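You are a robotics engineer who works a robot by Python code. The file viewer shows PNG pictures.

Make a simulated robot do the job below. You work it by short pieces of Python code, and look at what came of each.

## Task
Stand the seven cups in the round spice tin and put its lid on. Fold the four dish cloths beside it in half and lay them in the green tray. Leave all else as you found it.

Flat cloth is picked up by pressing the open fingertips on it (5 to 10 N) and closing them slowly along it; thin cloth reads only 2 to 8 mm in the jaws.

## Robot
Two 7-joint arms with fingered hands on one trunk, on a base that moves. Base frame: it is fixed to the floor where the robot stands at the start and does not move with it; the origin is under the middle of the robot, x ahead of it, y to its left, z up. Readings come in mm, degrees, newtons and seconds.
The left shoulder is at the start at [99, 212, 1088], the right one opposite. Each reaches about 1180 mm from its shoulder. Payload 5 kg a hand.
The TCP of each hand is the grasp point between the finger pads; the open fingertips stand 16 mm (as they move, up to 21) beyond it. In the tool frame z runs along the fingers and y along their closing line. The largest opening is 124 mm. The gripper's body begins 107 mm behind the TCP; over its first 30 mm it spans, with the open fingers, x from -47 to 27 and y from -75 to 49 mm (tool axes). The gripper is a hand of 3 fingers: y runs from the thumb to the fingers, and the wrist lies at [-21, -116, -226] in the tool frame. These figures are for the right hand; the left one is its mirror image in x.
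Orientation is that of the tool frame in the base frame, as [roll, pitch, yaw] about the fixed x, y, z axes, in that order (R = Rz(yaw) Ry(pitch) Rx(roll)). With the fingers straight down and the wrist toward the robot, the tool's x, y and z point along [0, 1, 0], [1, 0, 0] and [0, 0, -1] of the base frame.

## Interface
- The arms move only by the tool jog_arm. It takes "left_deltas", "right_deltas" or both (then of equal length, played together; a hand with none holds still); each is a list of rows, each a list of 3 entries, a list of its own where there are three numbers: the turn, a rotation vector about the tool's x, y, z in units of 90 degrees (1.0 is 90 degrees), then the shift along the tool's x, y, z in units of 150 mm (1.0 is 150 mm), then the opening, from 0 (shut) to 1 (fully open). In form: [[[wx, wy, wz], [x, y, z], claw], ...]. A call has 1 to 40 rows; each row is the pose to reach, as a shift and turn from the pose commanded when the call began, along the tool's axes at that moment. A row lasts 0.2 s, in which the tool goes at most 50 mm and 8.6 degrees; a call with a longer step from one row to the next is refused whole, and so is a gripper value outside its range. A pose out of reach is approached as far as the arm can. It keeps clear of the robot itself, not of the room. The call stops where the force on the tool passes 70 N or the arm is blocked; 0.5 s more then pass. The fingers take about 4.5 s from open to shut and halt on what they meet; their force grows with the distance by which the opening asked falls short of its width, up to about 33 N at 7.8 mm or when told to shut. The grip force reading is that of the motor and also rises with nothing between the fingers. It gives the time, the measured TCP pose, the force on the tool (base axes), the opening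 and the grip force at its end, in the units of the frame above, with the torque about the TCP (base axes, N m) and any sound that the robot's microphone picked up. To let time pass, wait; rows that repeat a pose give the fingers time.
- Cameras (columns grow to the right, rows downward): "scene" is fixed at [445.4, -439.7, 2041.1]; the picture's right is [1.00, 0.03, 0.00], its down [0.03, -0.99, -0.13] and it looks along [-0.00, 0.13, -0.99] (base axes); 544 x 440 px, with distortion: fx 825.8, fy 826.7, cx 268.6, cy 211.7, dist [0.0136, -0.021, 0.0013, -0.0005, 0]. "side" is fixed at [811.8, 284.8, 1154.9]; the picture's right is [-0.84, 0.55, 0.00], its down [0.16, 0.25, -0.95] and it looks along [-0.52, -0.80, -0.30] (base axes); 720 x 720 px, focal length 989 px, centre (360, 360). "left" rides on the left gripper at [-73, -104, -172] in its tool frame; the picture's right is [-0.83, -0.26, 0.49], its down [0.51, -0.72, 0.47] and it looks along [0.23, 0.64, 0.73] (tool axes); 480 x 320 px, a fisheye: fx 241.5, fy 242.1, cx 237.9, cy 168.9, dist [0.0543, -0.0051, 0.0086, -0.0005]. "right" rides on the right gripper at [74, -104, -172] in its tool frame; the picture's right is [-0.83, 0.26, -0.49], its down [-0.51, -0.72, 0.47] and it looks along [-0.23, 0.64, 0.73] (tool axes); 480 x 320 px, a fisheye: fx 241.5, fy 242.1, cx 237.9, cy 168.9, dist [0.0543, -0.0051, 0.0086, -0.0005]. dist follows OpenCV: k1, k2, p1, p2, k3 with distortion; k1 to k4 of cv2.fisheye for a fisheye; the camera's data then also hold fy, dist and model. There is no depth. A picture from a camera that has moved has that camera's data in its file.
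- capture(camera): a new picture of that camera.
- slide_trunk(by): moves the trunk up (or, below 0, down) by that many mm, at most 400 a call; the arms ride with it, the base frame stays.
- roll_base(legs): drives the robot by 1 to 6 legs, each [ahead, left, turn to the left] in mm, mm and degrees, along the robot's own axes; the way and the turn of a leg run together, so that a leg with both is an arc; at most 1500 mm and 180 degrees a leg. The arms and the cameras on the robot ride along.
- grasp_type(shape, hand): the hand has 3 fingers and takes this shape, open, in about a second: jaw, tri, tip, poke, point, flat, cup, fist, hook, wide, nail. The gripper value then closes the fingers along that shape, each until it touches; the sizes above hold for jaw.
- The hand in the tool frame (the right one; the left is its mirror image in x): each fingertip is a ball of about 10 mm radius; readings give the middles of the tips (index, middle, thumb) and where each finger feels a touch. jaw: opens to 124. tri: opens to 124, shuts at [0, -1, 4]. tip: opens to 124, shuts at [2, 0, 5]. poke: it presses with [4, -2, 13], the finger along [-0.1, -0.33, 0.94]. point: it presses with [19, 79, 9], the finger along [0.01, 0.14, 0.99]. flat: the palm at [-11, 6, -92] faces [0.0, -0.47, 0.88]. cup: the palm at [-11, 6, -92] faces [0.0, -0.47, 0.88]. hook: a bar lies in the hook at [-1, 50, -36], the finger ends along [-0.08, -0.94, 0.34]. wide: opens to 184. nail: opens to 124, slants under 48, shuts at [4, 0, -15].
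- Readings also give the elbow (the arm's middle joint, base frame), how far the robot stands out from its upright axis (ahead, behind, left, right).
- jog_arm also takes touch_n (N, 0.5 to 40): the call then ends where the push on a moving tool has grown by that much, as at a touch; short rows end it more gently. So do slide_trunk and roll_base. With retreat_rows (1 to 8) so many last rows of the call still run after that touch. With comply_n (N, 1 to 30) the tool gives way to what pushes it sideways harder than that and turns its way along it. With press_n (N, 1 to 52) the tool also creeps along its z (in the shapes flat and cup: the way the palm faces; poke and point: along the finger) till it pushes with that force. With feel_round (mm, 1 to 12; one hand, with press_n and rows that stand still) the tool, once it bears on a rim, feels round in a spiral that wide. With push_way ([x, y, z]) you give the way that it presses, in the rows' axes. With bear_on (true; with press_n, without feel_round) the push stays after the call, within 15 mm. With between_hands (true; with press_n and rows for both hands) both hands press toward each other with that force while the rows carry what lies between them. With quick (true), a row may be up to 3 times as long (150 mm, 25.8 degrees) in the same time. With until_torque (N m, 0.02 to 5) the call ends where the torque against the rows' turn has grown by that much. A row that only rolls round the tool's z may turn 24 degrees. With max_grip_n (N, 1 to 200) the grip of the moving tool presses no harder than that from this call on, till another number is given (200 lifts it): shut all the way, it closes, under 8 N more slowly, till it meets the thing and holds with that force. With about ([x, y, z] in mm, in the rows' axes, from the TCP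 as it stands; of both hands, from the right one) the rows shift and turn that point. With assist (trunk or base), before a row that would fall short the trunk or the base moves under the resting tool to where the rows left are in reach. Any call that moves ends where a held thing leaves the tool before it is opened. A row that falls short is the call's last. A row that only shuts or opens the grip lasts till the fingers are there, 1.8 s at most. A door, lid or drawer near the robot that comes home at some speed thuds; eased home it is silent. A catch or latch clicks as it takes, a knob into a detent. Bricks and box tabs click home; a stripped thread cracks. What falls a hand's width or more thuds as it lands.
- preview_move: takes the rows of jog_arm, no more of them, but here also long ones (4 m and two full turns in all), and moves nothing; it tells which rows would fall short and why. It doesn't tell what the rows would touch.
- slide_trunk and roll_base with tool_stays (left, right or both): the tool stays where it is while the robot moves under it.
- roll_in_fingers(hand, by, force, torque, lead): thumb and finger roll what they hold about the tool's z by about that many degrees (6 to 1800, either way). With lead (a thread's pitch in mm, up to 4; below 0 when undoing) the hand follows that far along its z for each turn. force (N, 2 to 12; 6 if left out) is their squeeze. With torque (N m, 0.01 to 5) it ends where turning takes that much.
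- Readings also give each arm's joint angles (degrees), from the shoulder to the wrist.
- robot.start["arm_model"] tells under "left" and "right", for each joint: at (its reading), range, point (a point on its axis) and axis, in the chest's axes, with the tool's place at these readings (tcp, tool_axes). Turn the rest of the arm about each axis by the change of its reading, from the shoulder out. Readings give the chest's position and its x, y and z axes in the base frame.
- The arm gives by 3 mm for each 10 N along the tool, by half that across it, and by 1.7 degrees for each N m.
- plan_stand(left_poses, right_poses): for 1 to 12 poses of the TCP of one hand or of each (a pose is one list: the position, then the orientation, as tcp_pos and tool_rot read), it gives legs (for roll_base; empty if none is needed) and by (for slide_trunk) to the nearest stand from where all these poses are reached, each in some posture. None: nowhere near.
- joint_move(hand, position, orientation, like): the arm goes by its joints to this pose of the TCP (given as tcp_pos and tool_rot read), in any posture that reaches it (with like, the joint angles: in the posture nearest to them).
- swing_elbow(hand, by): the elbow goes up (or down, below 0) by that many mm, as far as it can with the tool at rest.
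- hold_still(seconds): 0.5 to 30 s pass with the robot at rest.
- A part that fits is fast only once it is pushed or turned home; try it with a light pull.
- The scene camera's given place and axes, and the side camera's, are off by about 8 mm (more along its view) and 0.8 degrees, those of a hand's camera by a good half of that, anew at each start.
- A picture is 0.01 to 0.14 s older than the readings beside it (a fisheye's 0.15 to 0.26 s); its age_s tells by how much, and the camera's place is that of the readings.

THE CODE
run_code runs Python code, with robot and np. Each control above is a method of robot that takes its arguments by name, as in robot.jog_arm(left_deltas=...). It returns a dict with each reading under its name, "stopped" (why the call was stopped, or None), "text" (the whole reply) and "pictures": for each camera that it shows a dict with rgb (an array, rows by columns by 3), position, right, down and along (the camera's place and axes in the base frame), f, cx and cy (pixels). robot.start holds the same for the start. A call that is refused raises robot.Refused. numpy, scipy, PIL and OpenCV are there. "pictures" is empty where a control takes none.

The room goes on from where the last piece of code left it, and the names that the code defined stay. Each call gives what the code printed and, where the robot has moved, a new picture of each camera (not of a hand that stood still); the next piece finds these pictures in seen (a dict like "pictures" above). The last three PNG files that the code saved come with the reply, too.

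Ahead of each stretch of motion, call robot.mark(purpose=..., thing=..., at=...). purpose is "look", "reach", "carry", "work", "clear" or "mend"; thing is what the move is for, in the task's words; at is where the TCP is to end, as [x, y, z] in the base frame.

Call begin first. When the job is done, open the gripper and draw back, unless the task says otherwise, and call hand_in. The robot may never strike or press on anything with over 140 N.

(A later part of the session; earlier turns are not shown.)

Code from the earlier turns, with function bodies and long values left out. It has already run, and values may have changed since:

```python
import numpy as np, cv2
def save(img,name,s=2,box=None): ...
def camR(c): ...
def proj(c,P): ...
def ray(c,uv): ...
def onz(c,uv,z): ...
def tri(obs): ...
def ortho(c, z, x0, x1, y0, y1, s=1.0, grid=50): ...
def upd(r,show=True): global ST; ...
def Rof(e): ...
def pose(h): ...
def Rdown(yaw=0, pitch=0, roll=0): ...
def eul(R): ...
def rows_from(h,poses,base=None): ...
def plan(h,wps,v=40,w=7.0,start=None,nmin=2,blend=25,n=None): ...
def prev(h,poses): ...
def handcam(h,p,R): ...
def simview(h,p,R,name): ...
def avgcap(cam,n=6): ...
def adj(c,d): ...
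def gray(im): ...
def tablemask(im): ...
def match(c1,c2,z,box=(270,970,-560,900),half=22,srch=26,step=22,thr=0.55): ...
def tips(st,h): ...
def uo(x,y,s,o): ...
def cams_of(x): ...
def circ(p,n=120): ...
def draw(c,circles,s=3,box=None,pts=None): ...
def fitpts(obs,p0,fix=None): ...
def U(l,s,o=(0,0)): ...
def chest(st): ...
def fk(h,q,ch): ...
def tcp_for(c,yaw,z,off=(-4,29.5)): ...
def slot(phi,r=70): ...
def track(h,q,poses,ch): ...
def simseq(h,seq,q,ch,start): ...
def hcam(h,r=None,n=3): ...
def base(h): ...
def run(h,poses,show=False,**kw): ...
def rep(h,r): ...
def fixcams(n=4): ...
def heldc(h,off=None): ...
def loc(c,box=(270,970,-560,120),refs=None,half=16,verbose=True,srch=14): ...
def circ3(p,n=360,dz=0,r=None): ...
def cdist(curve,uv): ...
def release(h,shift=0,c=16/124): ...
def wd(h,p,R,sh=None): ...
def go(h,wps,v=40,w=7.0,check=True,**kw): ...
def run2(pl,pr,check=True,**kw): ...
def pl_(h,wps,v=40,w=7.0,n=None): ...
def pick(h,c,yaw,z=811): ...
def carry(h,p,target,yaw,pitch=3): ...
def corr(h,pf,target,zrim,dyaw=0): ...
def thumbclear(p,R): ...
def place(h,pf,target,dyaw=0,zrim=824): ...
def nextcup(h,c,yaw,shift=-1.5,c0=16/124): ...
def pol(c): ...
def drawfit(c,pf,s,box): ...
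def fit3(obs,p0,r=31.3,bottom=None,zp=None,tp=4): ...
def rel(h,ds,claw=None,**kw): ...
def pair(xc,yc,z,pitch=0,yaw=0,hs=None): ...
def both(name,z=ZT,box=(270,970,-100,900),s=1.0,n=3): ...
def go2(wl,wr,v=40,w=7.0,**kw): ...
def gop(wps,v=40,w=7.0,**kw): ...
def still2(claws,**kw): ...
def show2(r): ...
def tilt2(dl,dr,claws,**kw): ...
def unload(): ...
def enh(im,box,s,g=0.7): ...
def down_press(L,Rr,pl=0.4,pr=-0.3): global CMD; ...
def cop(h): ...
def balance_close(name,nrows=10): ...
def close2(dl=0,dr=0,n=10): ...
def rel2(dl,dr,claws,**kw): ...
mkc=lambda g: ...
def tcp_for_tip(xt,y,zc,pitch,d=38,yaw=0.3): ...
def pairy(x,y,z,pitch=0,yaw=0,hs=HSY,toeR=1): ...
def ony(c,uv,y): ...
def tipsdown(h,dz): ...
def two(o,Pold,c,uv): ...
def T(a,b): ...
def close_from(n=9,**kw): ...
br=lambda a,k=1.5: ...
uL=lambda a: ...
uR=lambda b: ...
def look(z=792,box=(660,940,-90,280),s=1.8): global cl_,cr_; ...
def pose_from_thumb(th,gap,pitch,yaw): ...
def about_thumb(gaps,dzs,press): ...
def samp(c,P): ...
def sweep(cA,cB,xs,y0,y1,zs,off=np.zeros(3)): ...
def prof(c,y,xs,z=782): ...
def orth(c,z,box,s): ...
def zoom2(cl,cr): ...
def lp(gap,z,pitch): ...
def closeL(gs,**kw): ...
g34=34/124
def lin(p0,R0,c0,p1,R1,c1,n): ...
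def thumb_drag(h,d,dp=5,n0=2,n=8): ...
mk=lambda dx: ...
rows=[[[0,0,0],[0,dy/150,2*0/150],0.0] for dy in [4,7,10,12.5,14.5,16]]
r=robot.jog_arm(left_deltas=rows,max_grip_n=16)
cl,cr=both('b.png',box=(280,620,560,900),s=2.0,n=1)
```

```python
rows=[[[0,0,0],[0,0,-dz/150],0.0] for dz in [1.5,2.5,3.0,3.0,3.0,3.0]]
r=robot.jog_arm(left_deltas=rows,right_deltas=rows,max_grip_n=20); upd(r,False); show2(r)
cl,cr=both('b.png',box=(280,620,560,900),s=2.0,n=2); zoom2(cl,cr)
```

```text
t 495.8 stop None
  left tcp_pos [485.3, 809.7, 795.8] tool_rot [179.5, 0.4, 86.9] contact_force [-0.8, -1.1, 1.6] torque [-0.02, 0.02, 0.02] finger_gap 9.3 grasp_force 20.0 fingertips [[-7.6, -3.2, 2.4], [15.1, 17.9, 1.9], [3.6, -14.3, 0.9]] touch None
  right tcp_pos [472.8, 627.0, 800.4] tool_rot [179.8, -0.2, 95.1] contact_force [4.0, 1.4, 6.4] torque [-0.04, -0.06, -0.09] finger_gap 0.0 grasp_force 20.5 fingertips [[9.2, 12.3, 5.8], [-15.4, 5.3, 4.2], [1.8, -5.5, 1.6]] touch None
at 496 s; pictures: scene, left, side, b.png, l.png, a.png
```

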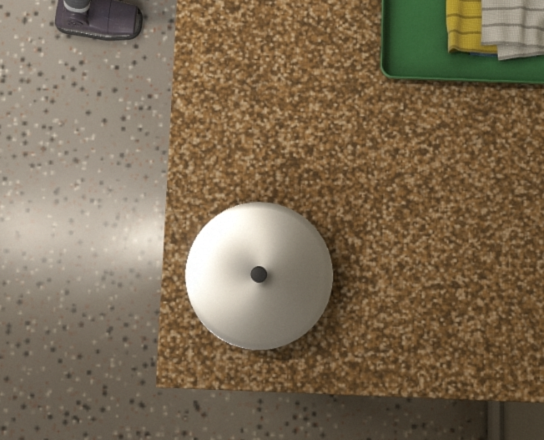

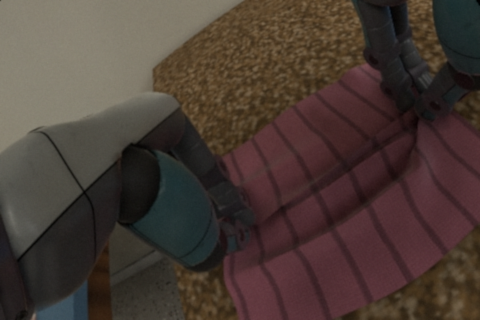

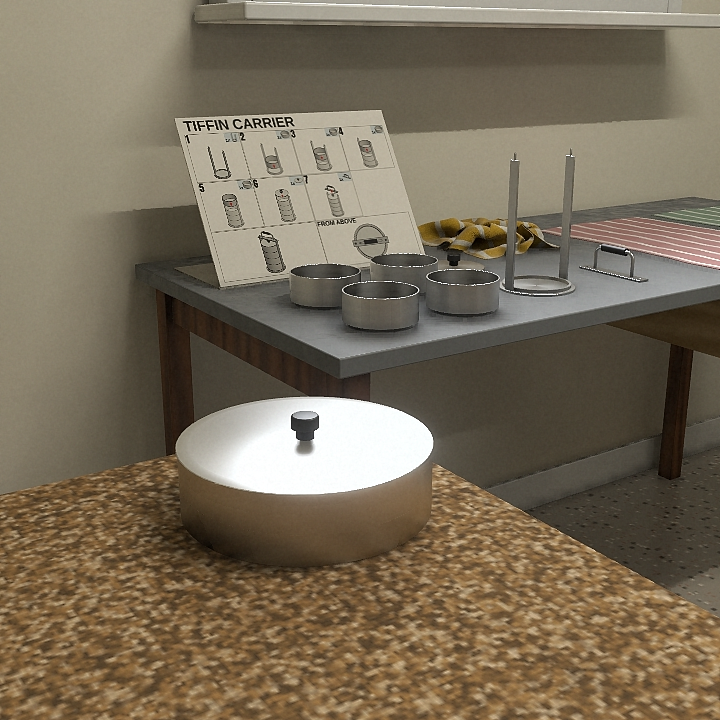

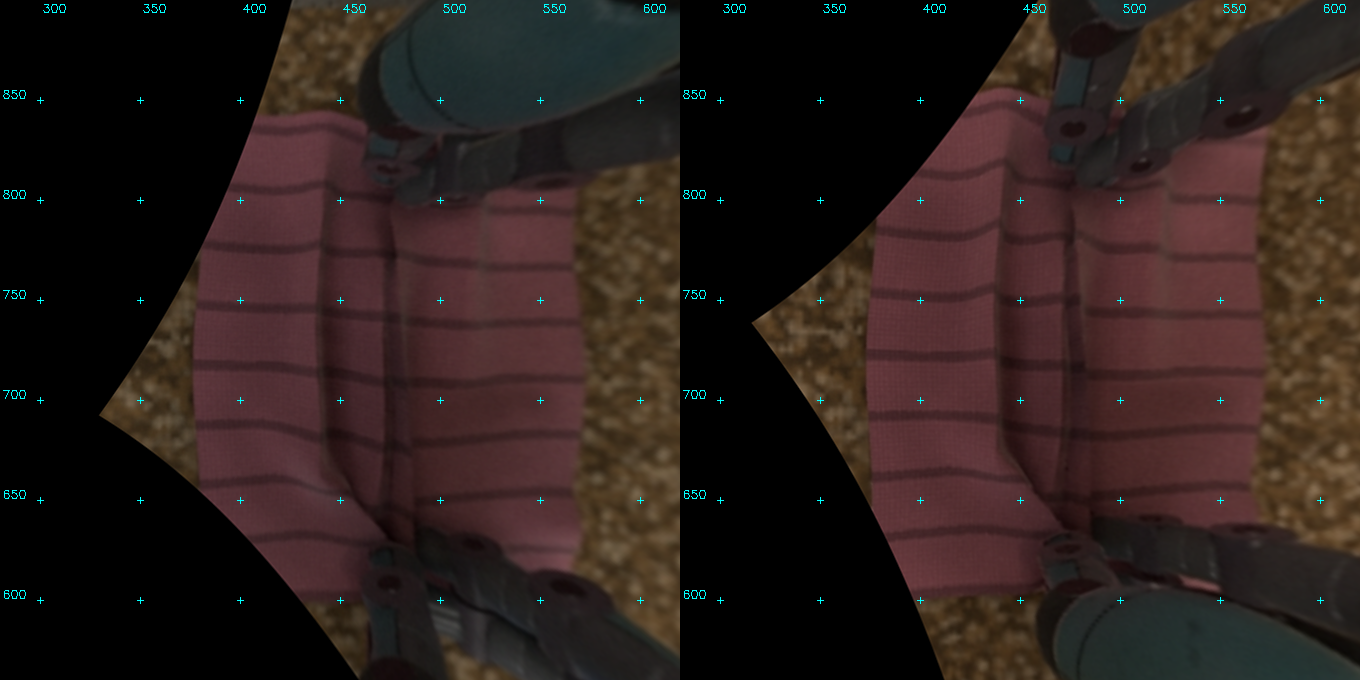

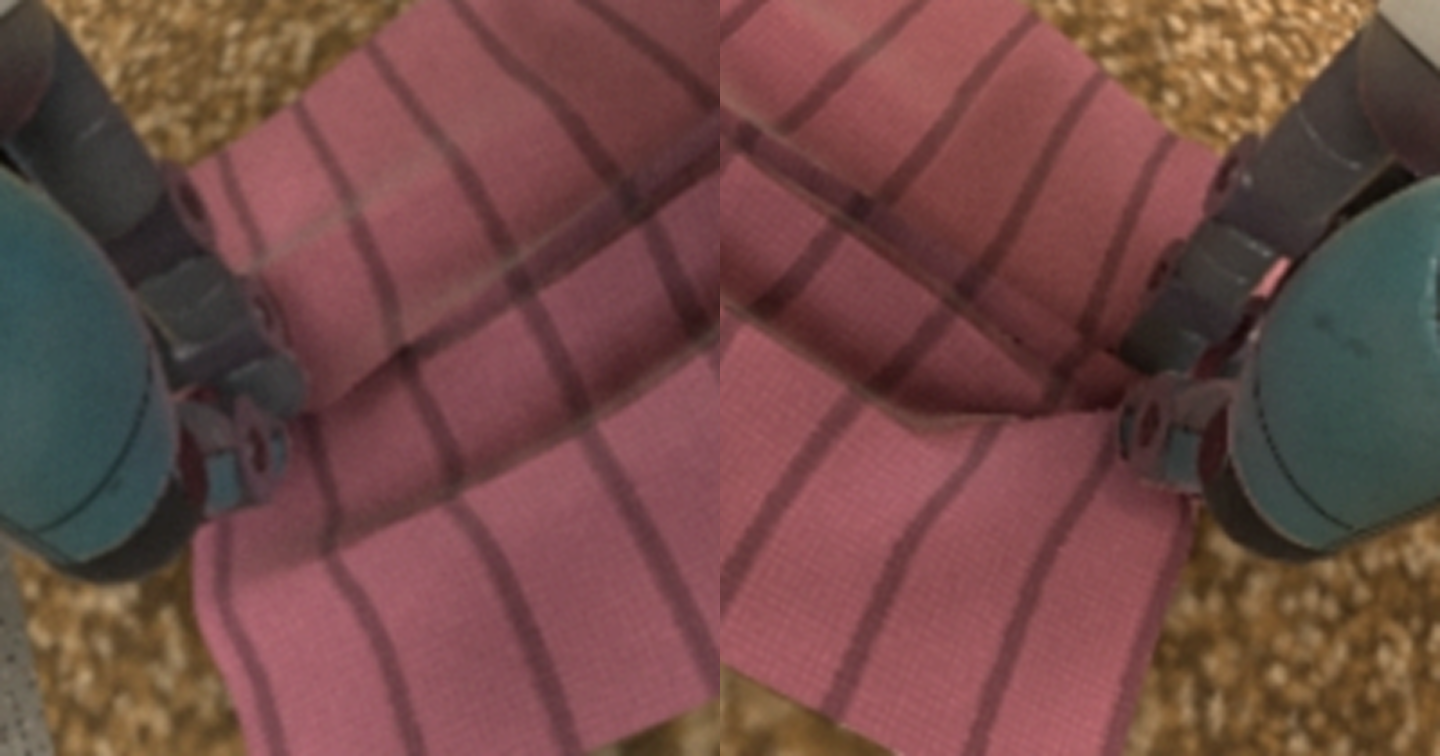

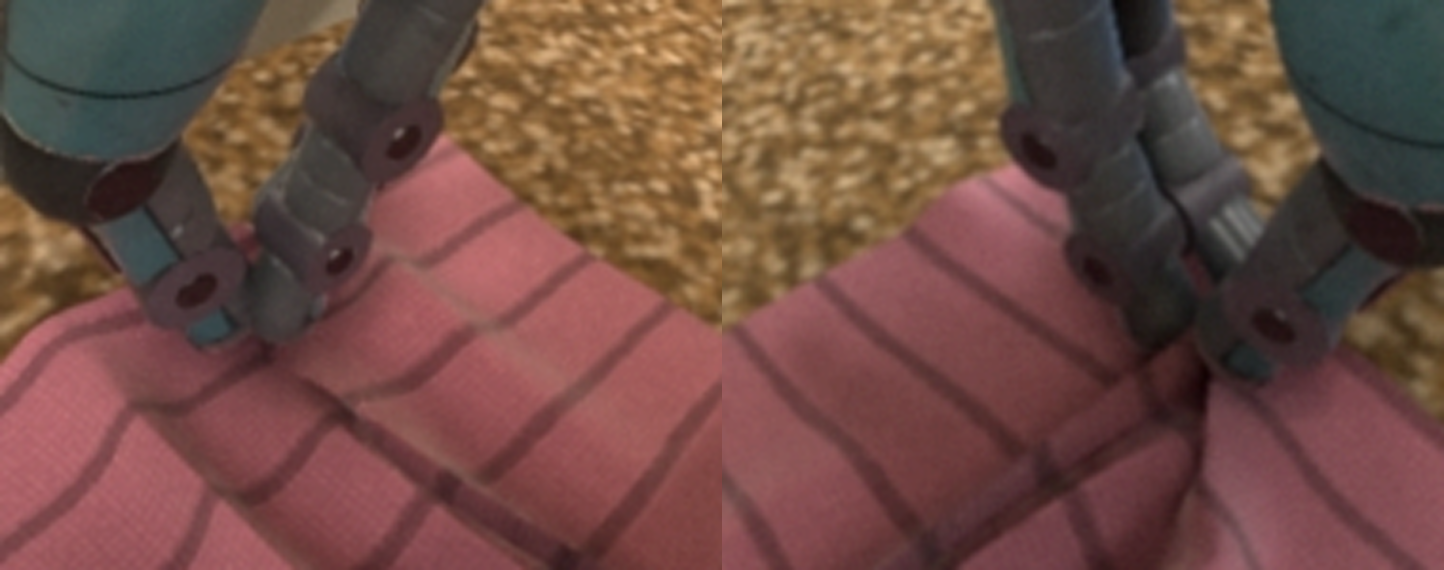

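```python
robot.mark(purpose='carry',thing='pink dish cloth',at=[479,718,835])
CMD={'left':None,'right':None}
pL,RL=pose('left'); pR,RR=pose('right')
zs=[2,5,9,14,20,26,31,35,37]
r=run2([(pL+[-0.06*z,-0.03*z,z*1.08],RL,0) for z in zs],[(pR+[0.04*z,0.03*z,z],RR,0) for z in zs])
cl,cr=both('b.png',box=(280,620,560,900),s=2.0,n=3); zoom2(cl,cr)
```

```text
left t 497.1 stop stopped in row 5 (left hand): the held thing left the tool; the commanded pose is now the measured one pos [484.6, 808.9, 812.8] rot [179.4, 0.3, 86.9] F [0.0, -0.2, -0.2] gap 5.4 grip 0.0 tips [[-7.9, 4.0, 4.0], [14.9, 16.8, 4.3], [1.3, -14.3, 3.0]] elbow [79.0, 1074.1, 1276.0]
    stopped in row 5 (left hand) : the held thing left the tool; the commanded pose is now the measured one
right pos [471.5, 627.4, 813.1] rot [-179.8, 0.0, 95.3] F [-0.2, 0.8, 0.2] gap 0.0 grip 20.4 tips [[8.8, 12.6, 4.6], [-14.5, 5.5, 4.7], [1.8, -5.5, 1.6]] elbow [285.8, 170.1, 938.1]
at 497 s; pictures: scene, right, left, side, b.png, l.png, a.png
```

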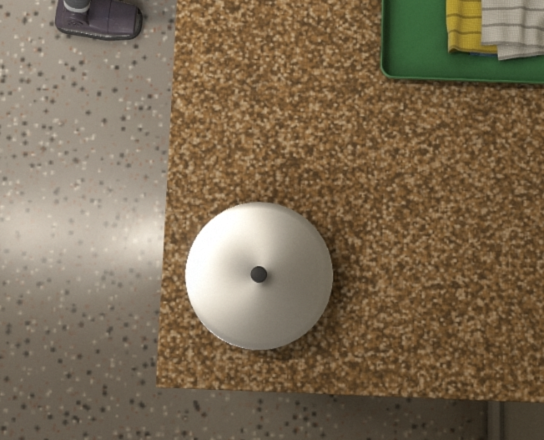

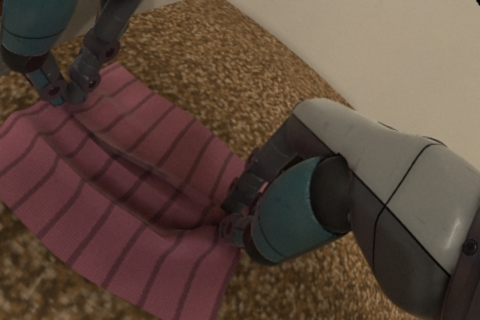

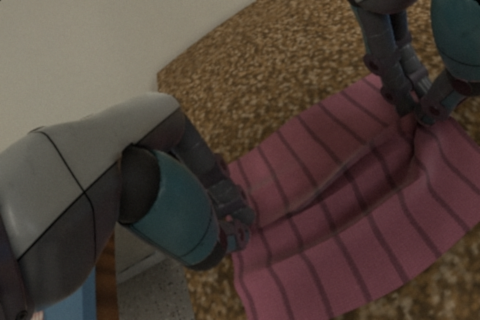

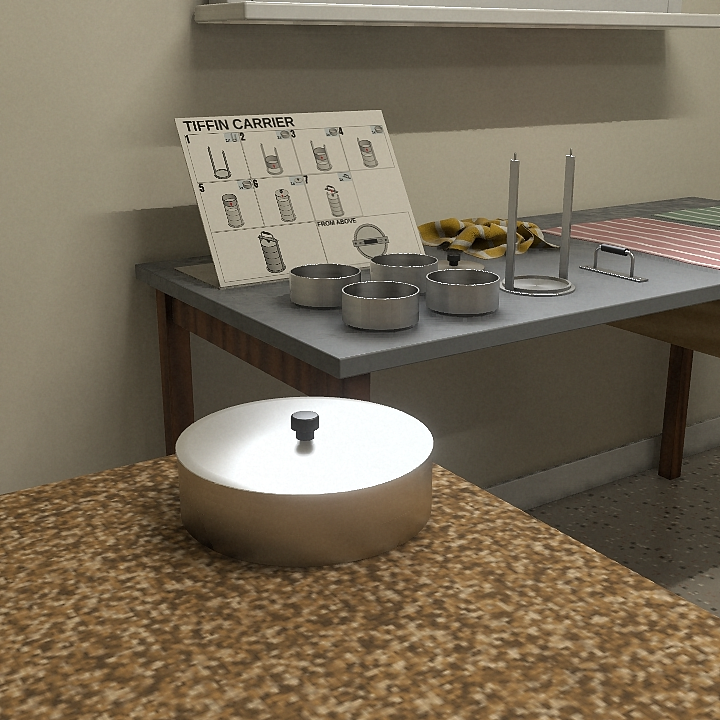

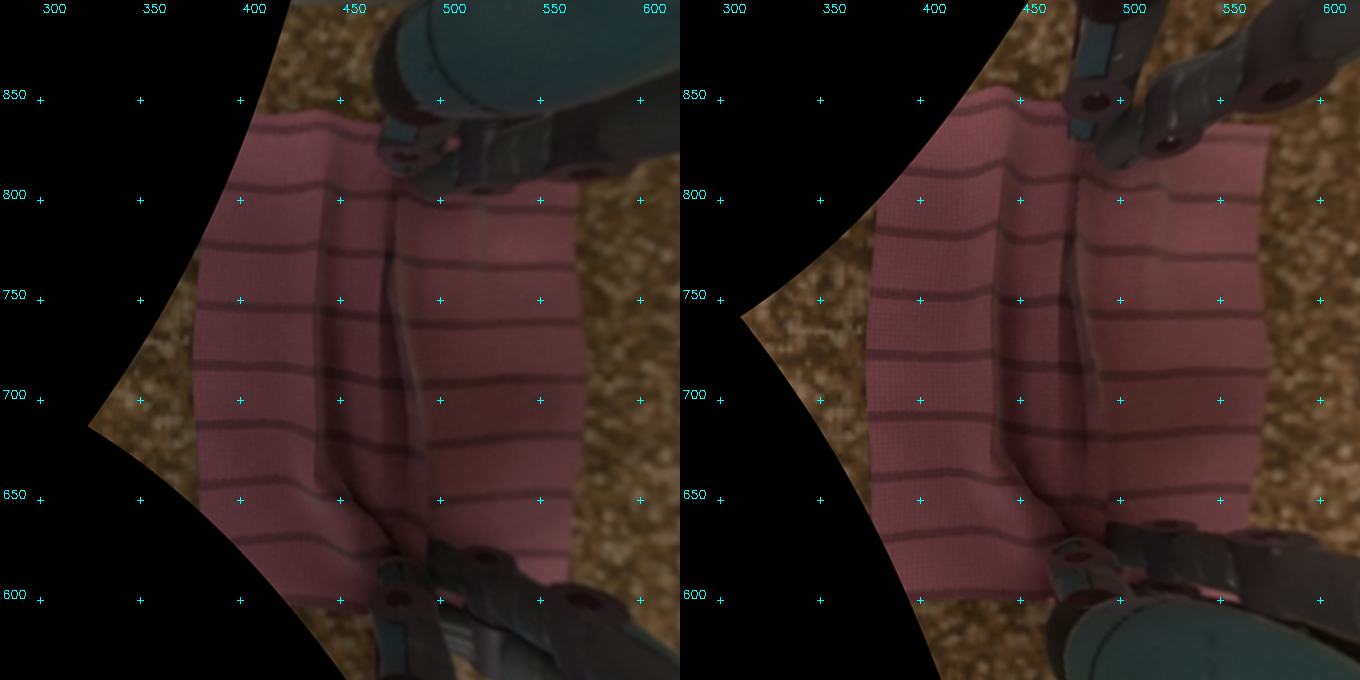

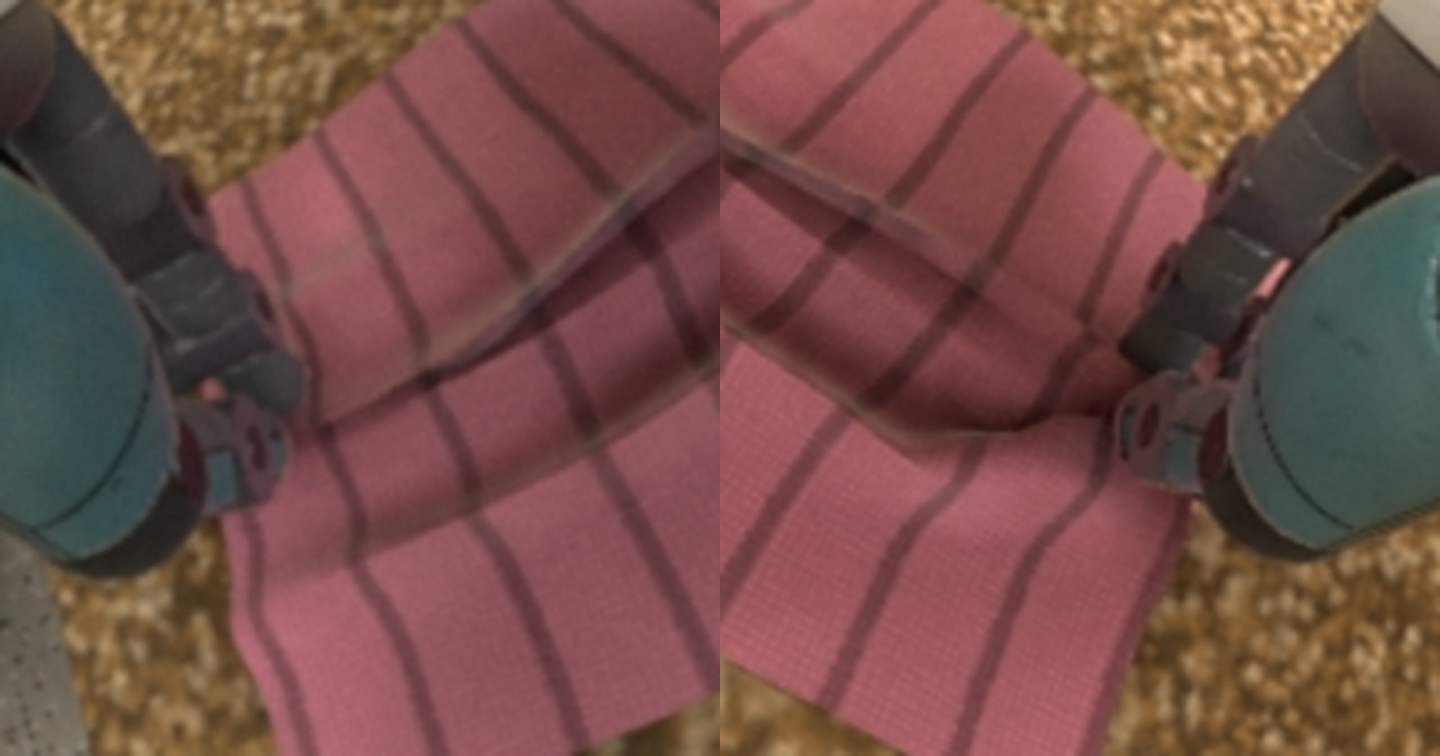

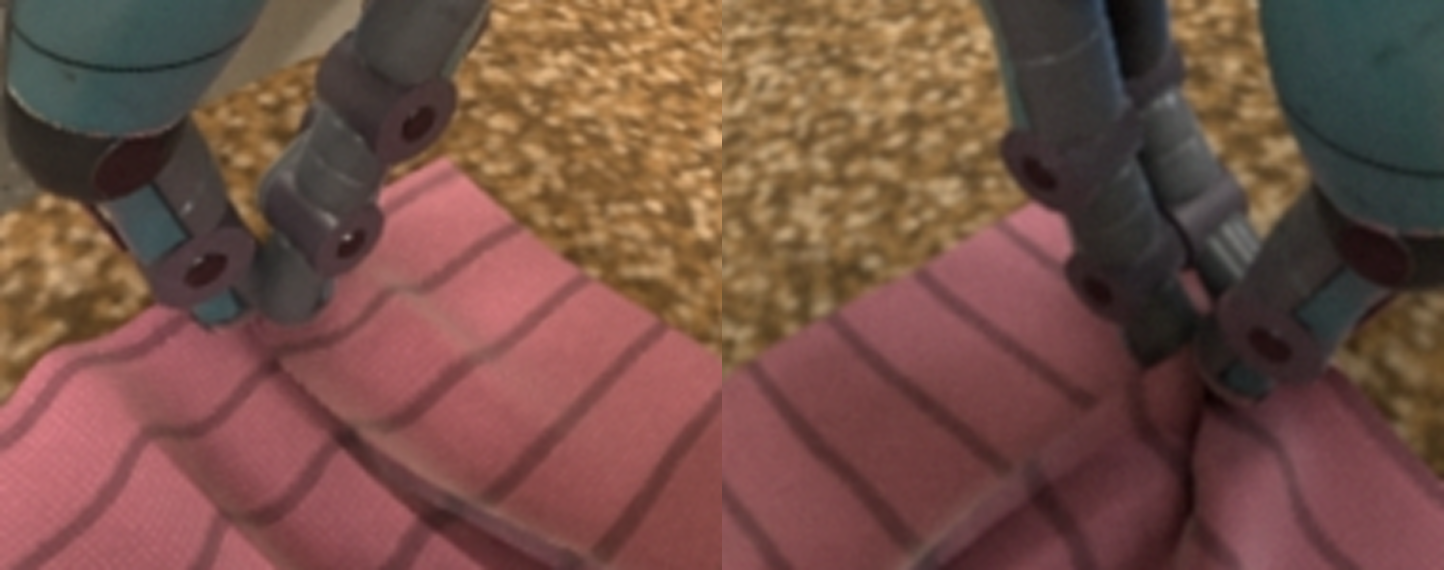

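```python
robot.mark(purpose='mend',thing='pink dish cloth',at=[472,630,865])
CMD={'left':None,'right':None}
pL,RL=pose('left'); pR,RR=pose('right')
pl=lin(pL,RL,0,np.array([480,812,842.]),RL,g34,9)
pr=lin(pR,RR,0,np.array([473,632,865.]),RR,0,9)
r=run2(pl,pr)
cl,cr=both('b.png',box=(280,620,560,900),s=2.0,n=3); zoom2(cl,cr)
```

```text
left t 499.4 stop None pos [479.6, 812.1, 842.1] rot [179.5, 0.3, 86.9] F [0.2, -0.1, -0.1] gap 34.2 grip 0.1 tips [[-9.3, 26.0, 4.3], [16.0, 26.5, 4.3], [0.0, -27.2, 3.8]] elbow [64.0, 1078.2, 1291.3]
right pos [472.6, 631.5, 864.2] rot [-179.7, 0.0, 95.3] F [-0.3, 0.4, -0.2] gap 0.0 grip 19.6 tips [[8.8, 12.6, 4.6], [-14.5, 5.5, 4.7], [1.8, -5.5, 1.6]] elbow [301.9, 183.1, 950.0]
at 499 s; pictures: scene, right, left, side, b.png, l.png, a.png
```

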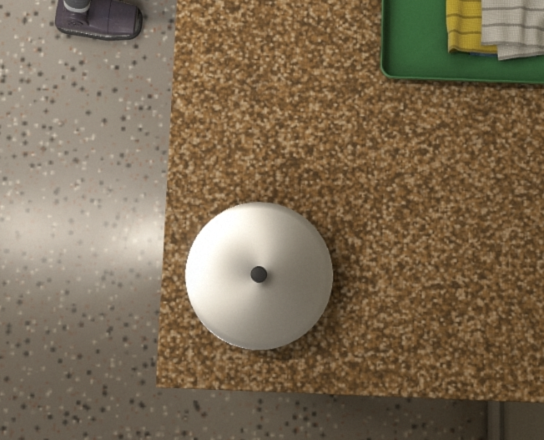

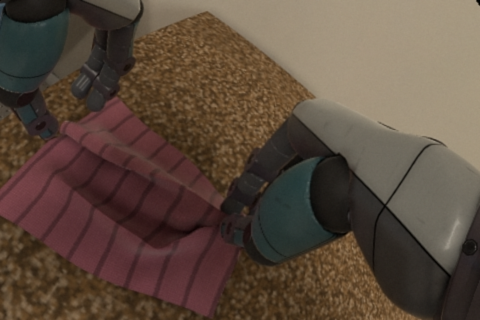

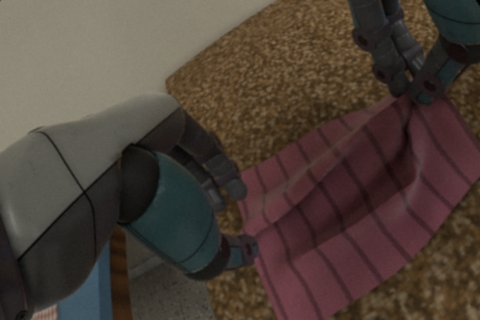

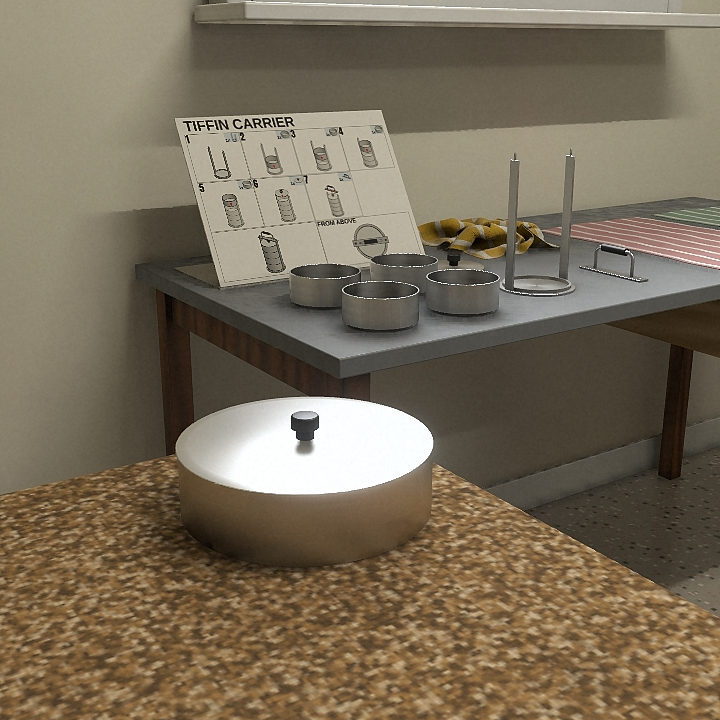

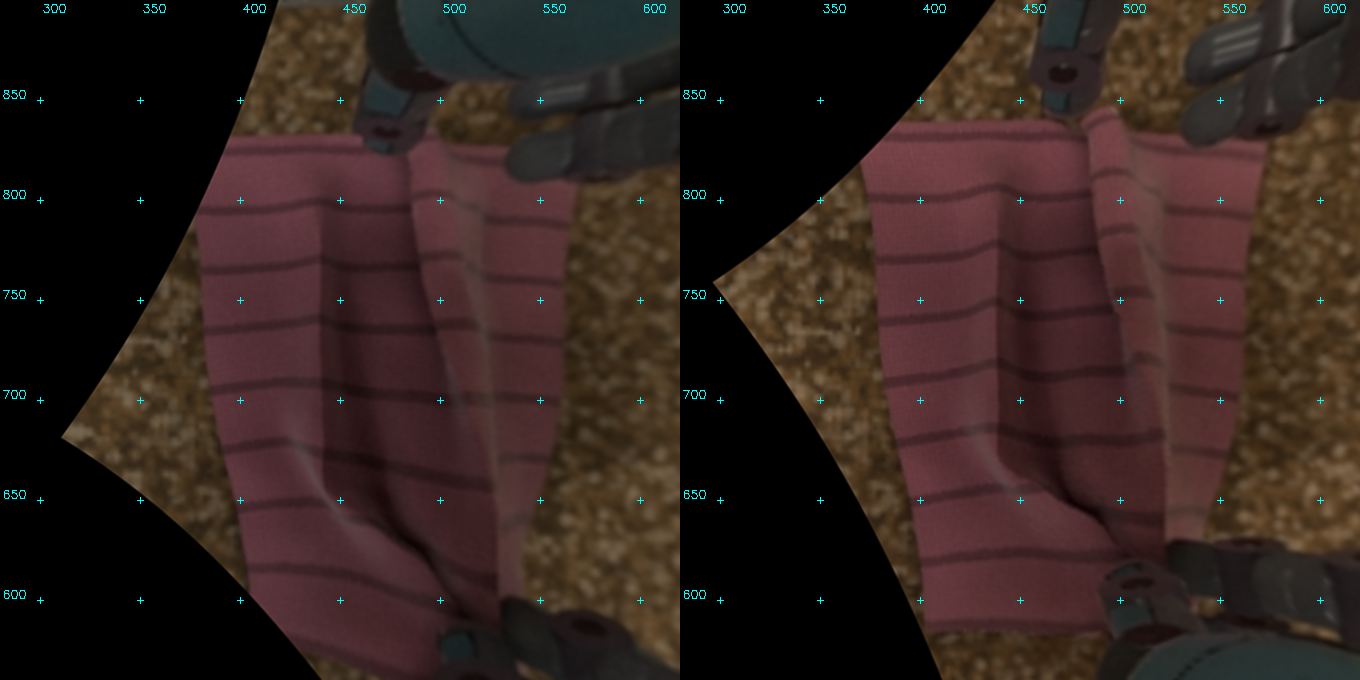

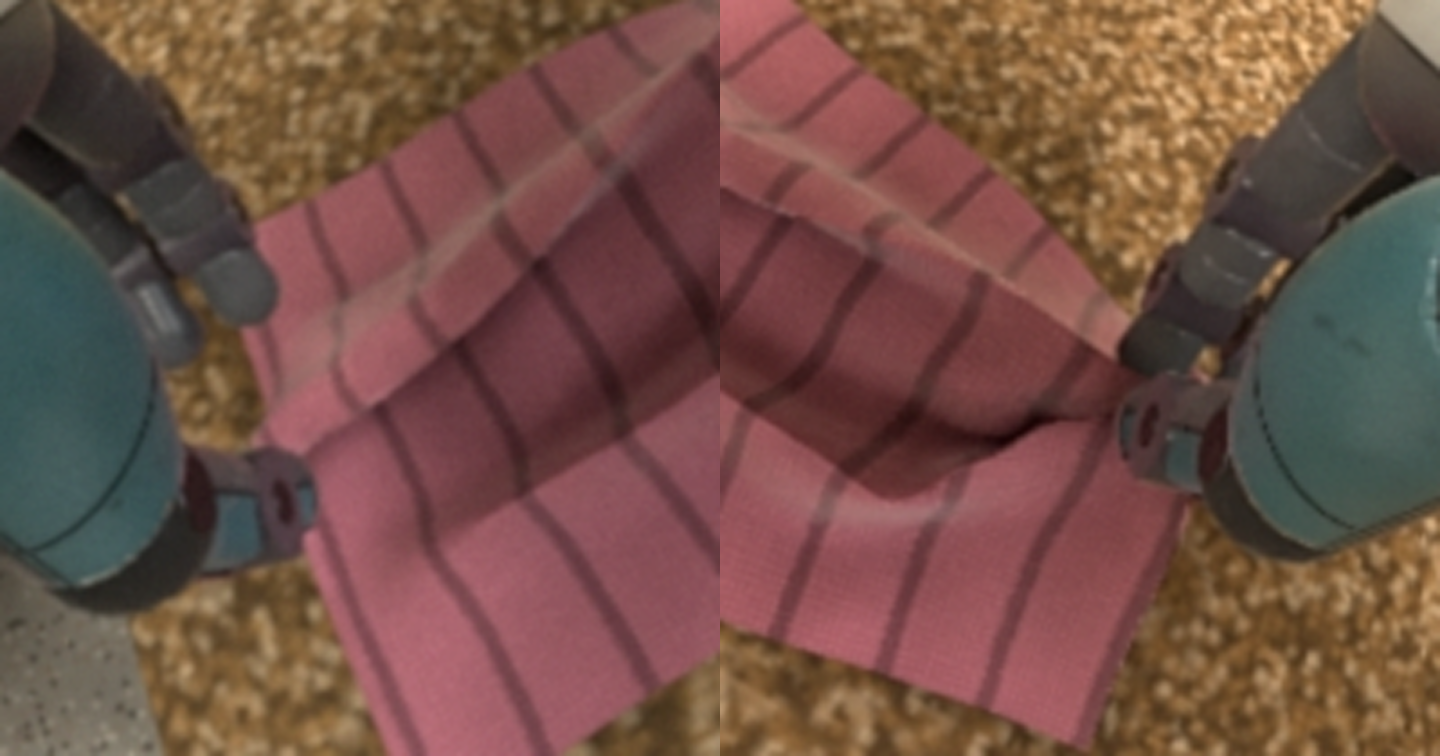

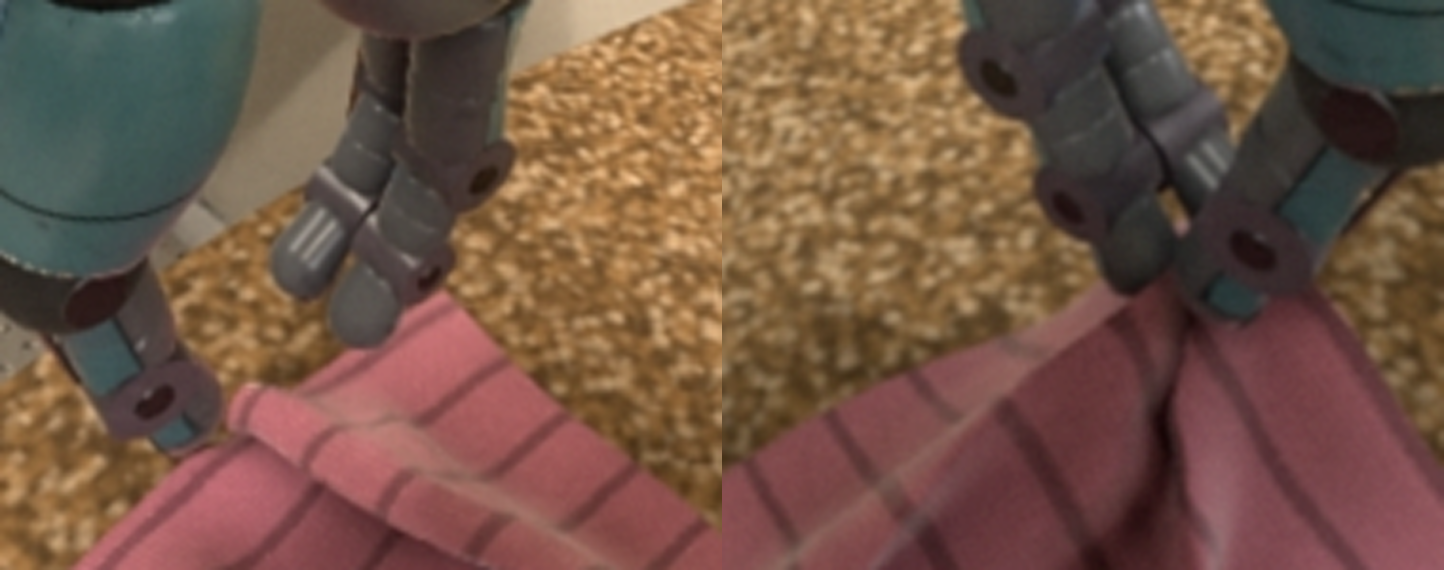

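```python
robot.mark(purpose='reach',thing='pink dish cloth',at=[475,800,812])
PT=22; YL=-3
def from_thumb(th,gap,pitch=PT,yaw=YL):
    R=Rdown(yaw,pitch); return (np.array(th,float)-R.apply([0,-(gap/2+10.8),3.7]),R,gap/124)
a=from_thumb([443,802,825],50); b=from_thumb([443,802,799],50)
print(a[0],b[0])
r=go('left',[(a[0],a[1],a[2],10),(b[0],b[1],b[2],7)],v=10,w=5)
p,R=pose('left'); CMD['left']=None
r=run('left',[(p,R,50/124)]*5,press_n=3.5)
cl,cr=both('b.png',box=(280,620,560,900),s=2.0,n=3); zoom2(cl,cr)
```

```text
[474.8 800.3 841.8] [474.8 800.3 815.8]
left t 501.8 stop None pos [474.9, 799.8, 815.8] rot [157.9, 0.1, 86.9] F [0.1, 0.1, 0.2] gap 49.2 grip 0.0 tips [[-9.5, 33.8, 4.9], [15.9, 35.5, 5.7], [0.2, -35.6, 3.9]] elbow [57.8, 1077.2, 1272.8]
left t 503.2 stop None pos [476.5, 800.7, 811.8] rot [158.0, 0.1, 86.9] F [-0.2, -0.3, 1.2] gap 49.4 grip 0.0 tips [[-9.5, 33.8, 4.9], [15.9, 35.5, 5.7], [0.2, -35.6, 3.9]] elbow [60.0, 1076.0, 1270.1]
    left_mean force : [0.01, -0.12, 0.29]
    right_mean force : [-0.23, 0.48, -0.17]
at 503 s; pictures: scene, left, side, b.png, l.png, a.png
```

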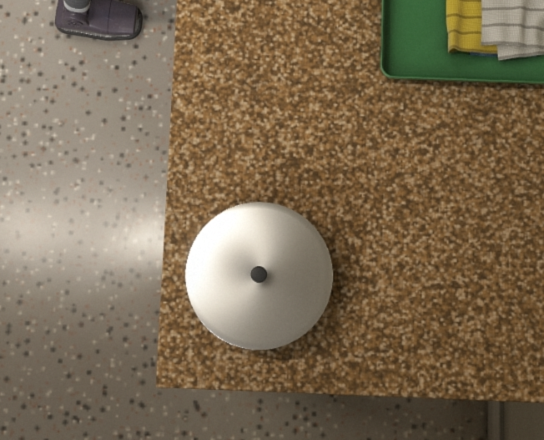

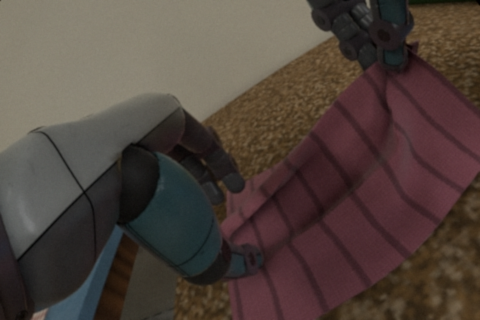

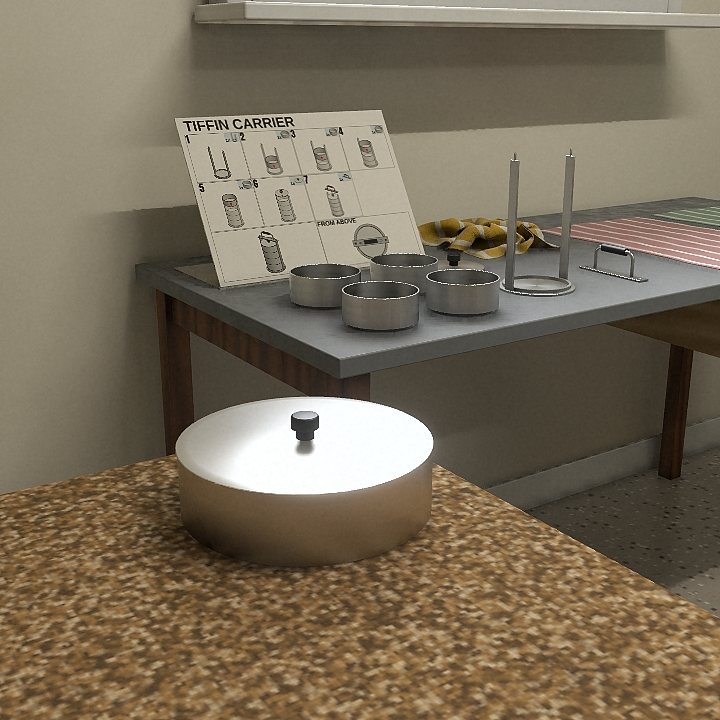

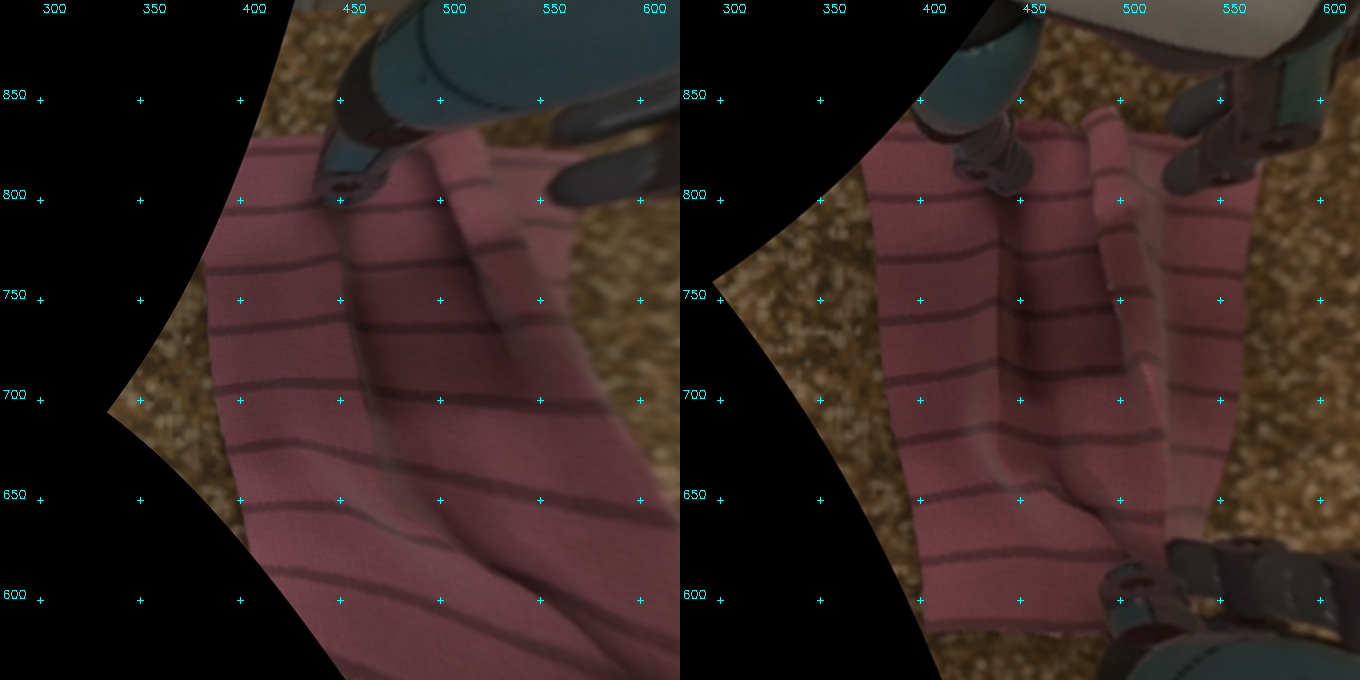

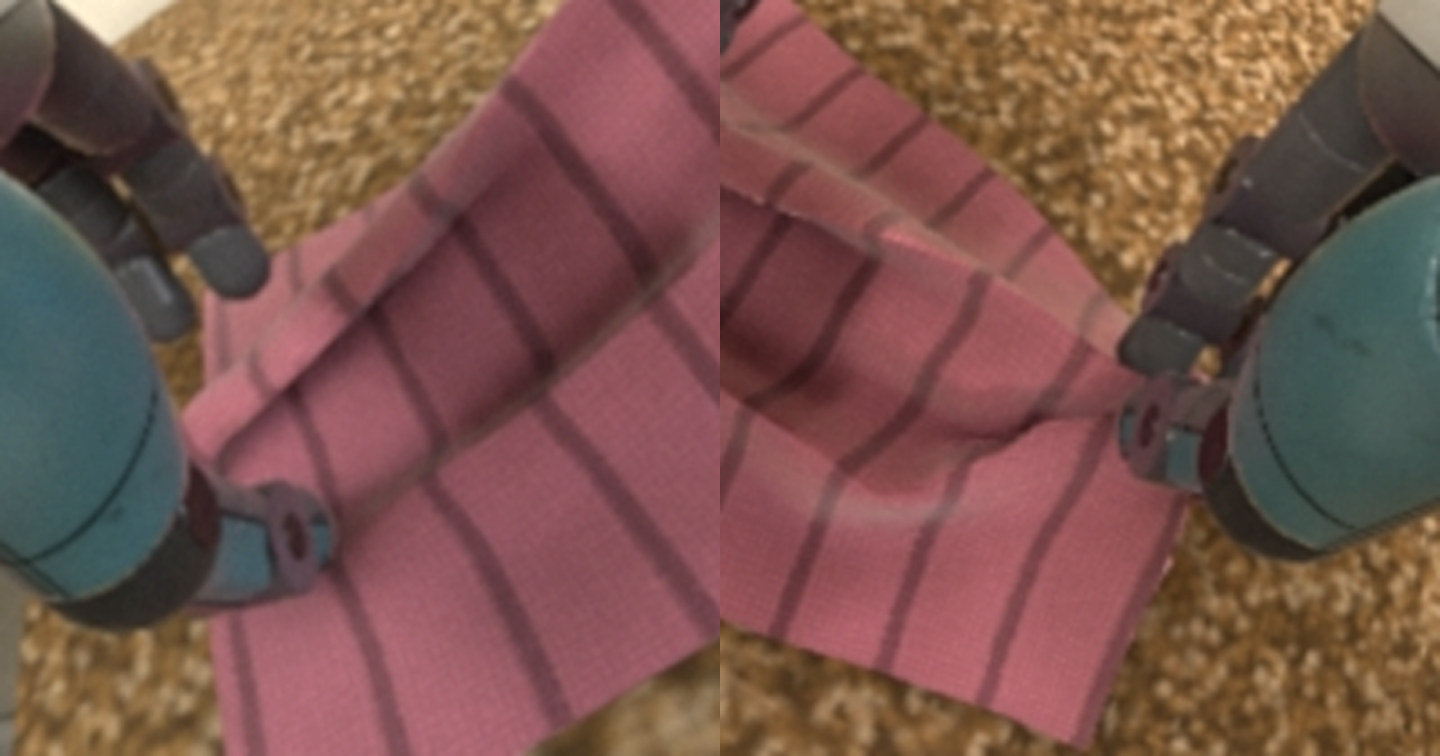

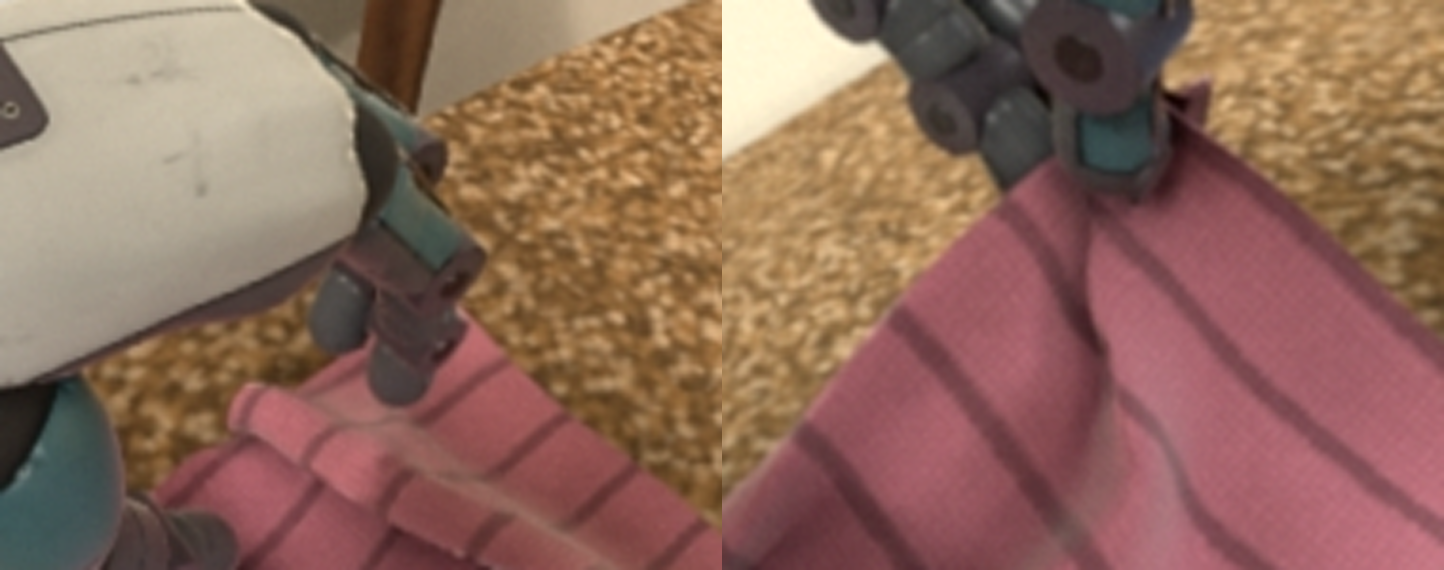

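```python
robot.mark(purpose='work',thing='pink dish cloth',at=[492,799,804])
p,R=pose('left'); th=p+R.apply([0,-35.6,3.9]); print(th); CMD['left']=None
def ft(thx,dz,gap): return (np.array([thx,th[1]-0.05*(thx-th[0]),th[2]+dz])-R.apply([0,-(gap/2+10.8),3.9]),R,gap/124)
ps=[ft(th[0]+1,-1.2,50)]+[ft(x,-1.2,g) for x,g in zip(np.linspace(th[0]+1,475,10)[1:],np.linspace(50,16,10)[1:])]
r=run('left',ps,max_grip_n=16)
cl,cr=both('b.png',box=(280,620,560,900),s=2.0,n=3); zoom2(cl,cr)
```

```text
[445.  802.4 794.8]
left t 505.6 stop None pos [491.0, 800.4, 803.8] rot [158.0, 0.1, 86.9] F [0.1, -0.2, 0.1] gap 16.6 grip 0.0 tips [[-7.6, 15.7, 3.6], [16.2, 19.3, 3.9], [-0.3, -13.0, 1.2]] elbow [69.0, 1073.9, 1260.0]
at 506 s; pictures: scene, left, side, b.png, l.png, a.png
```

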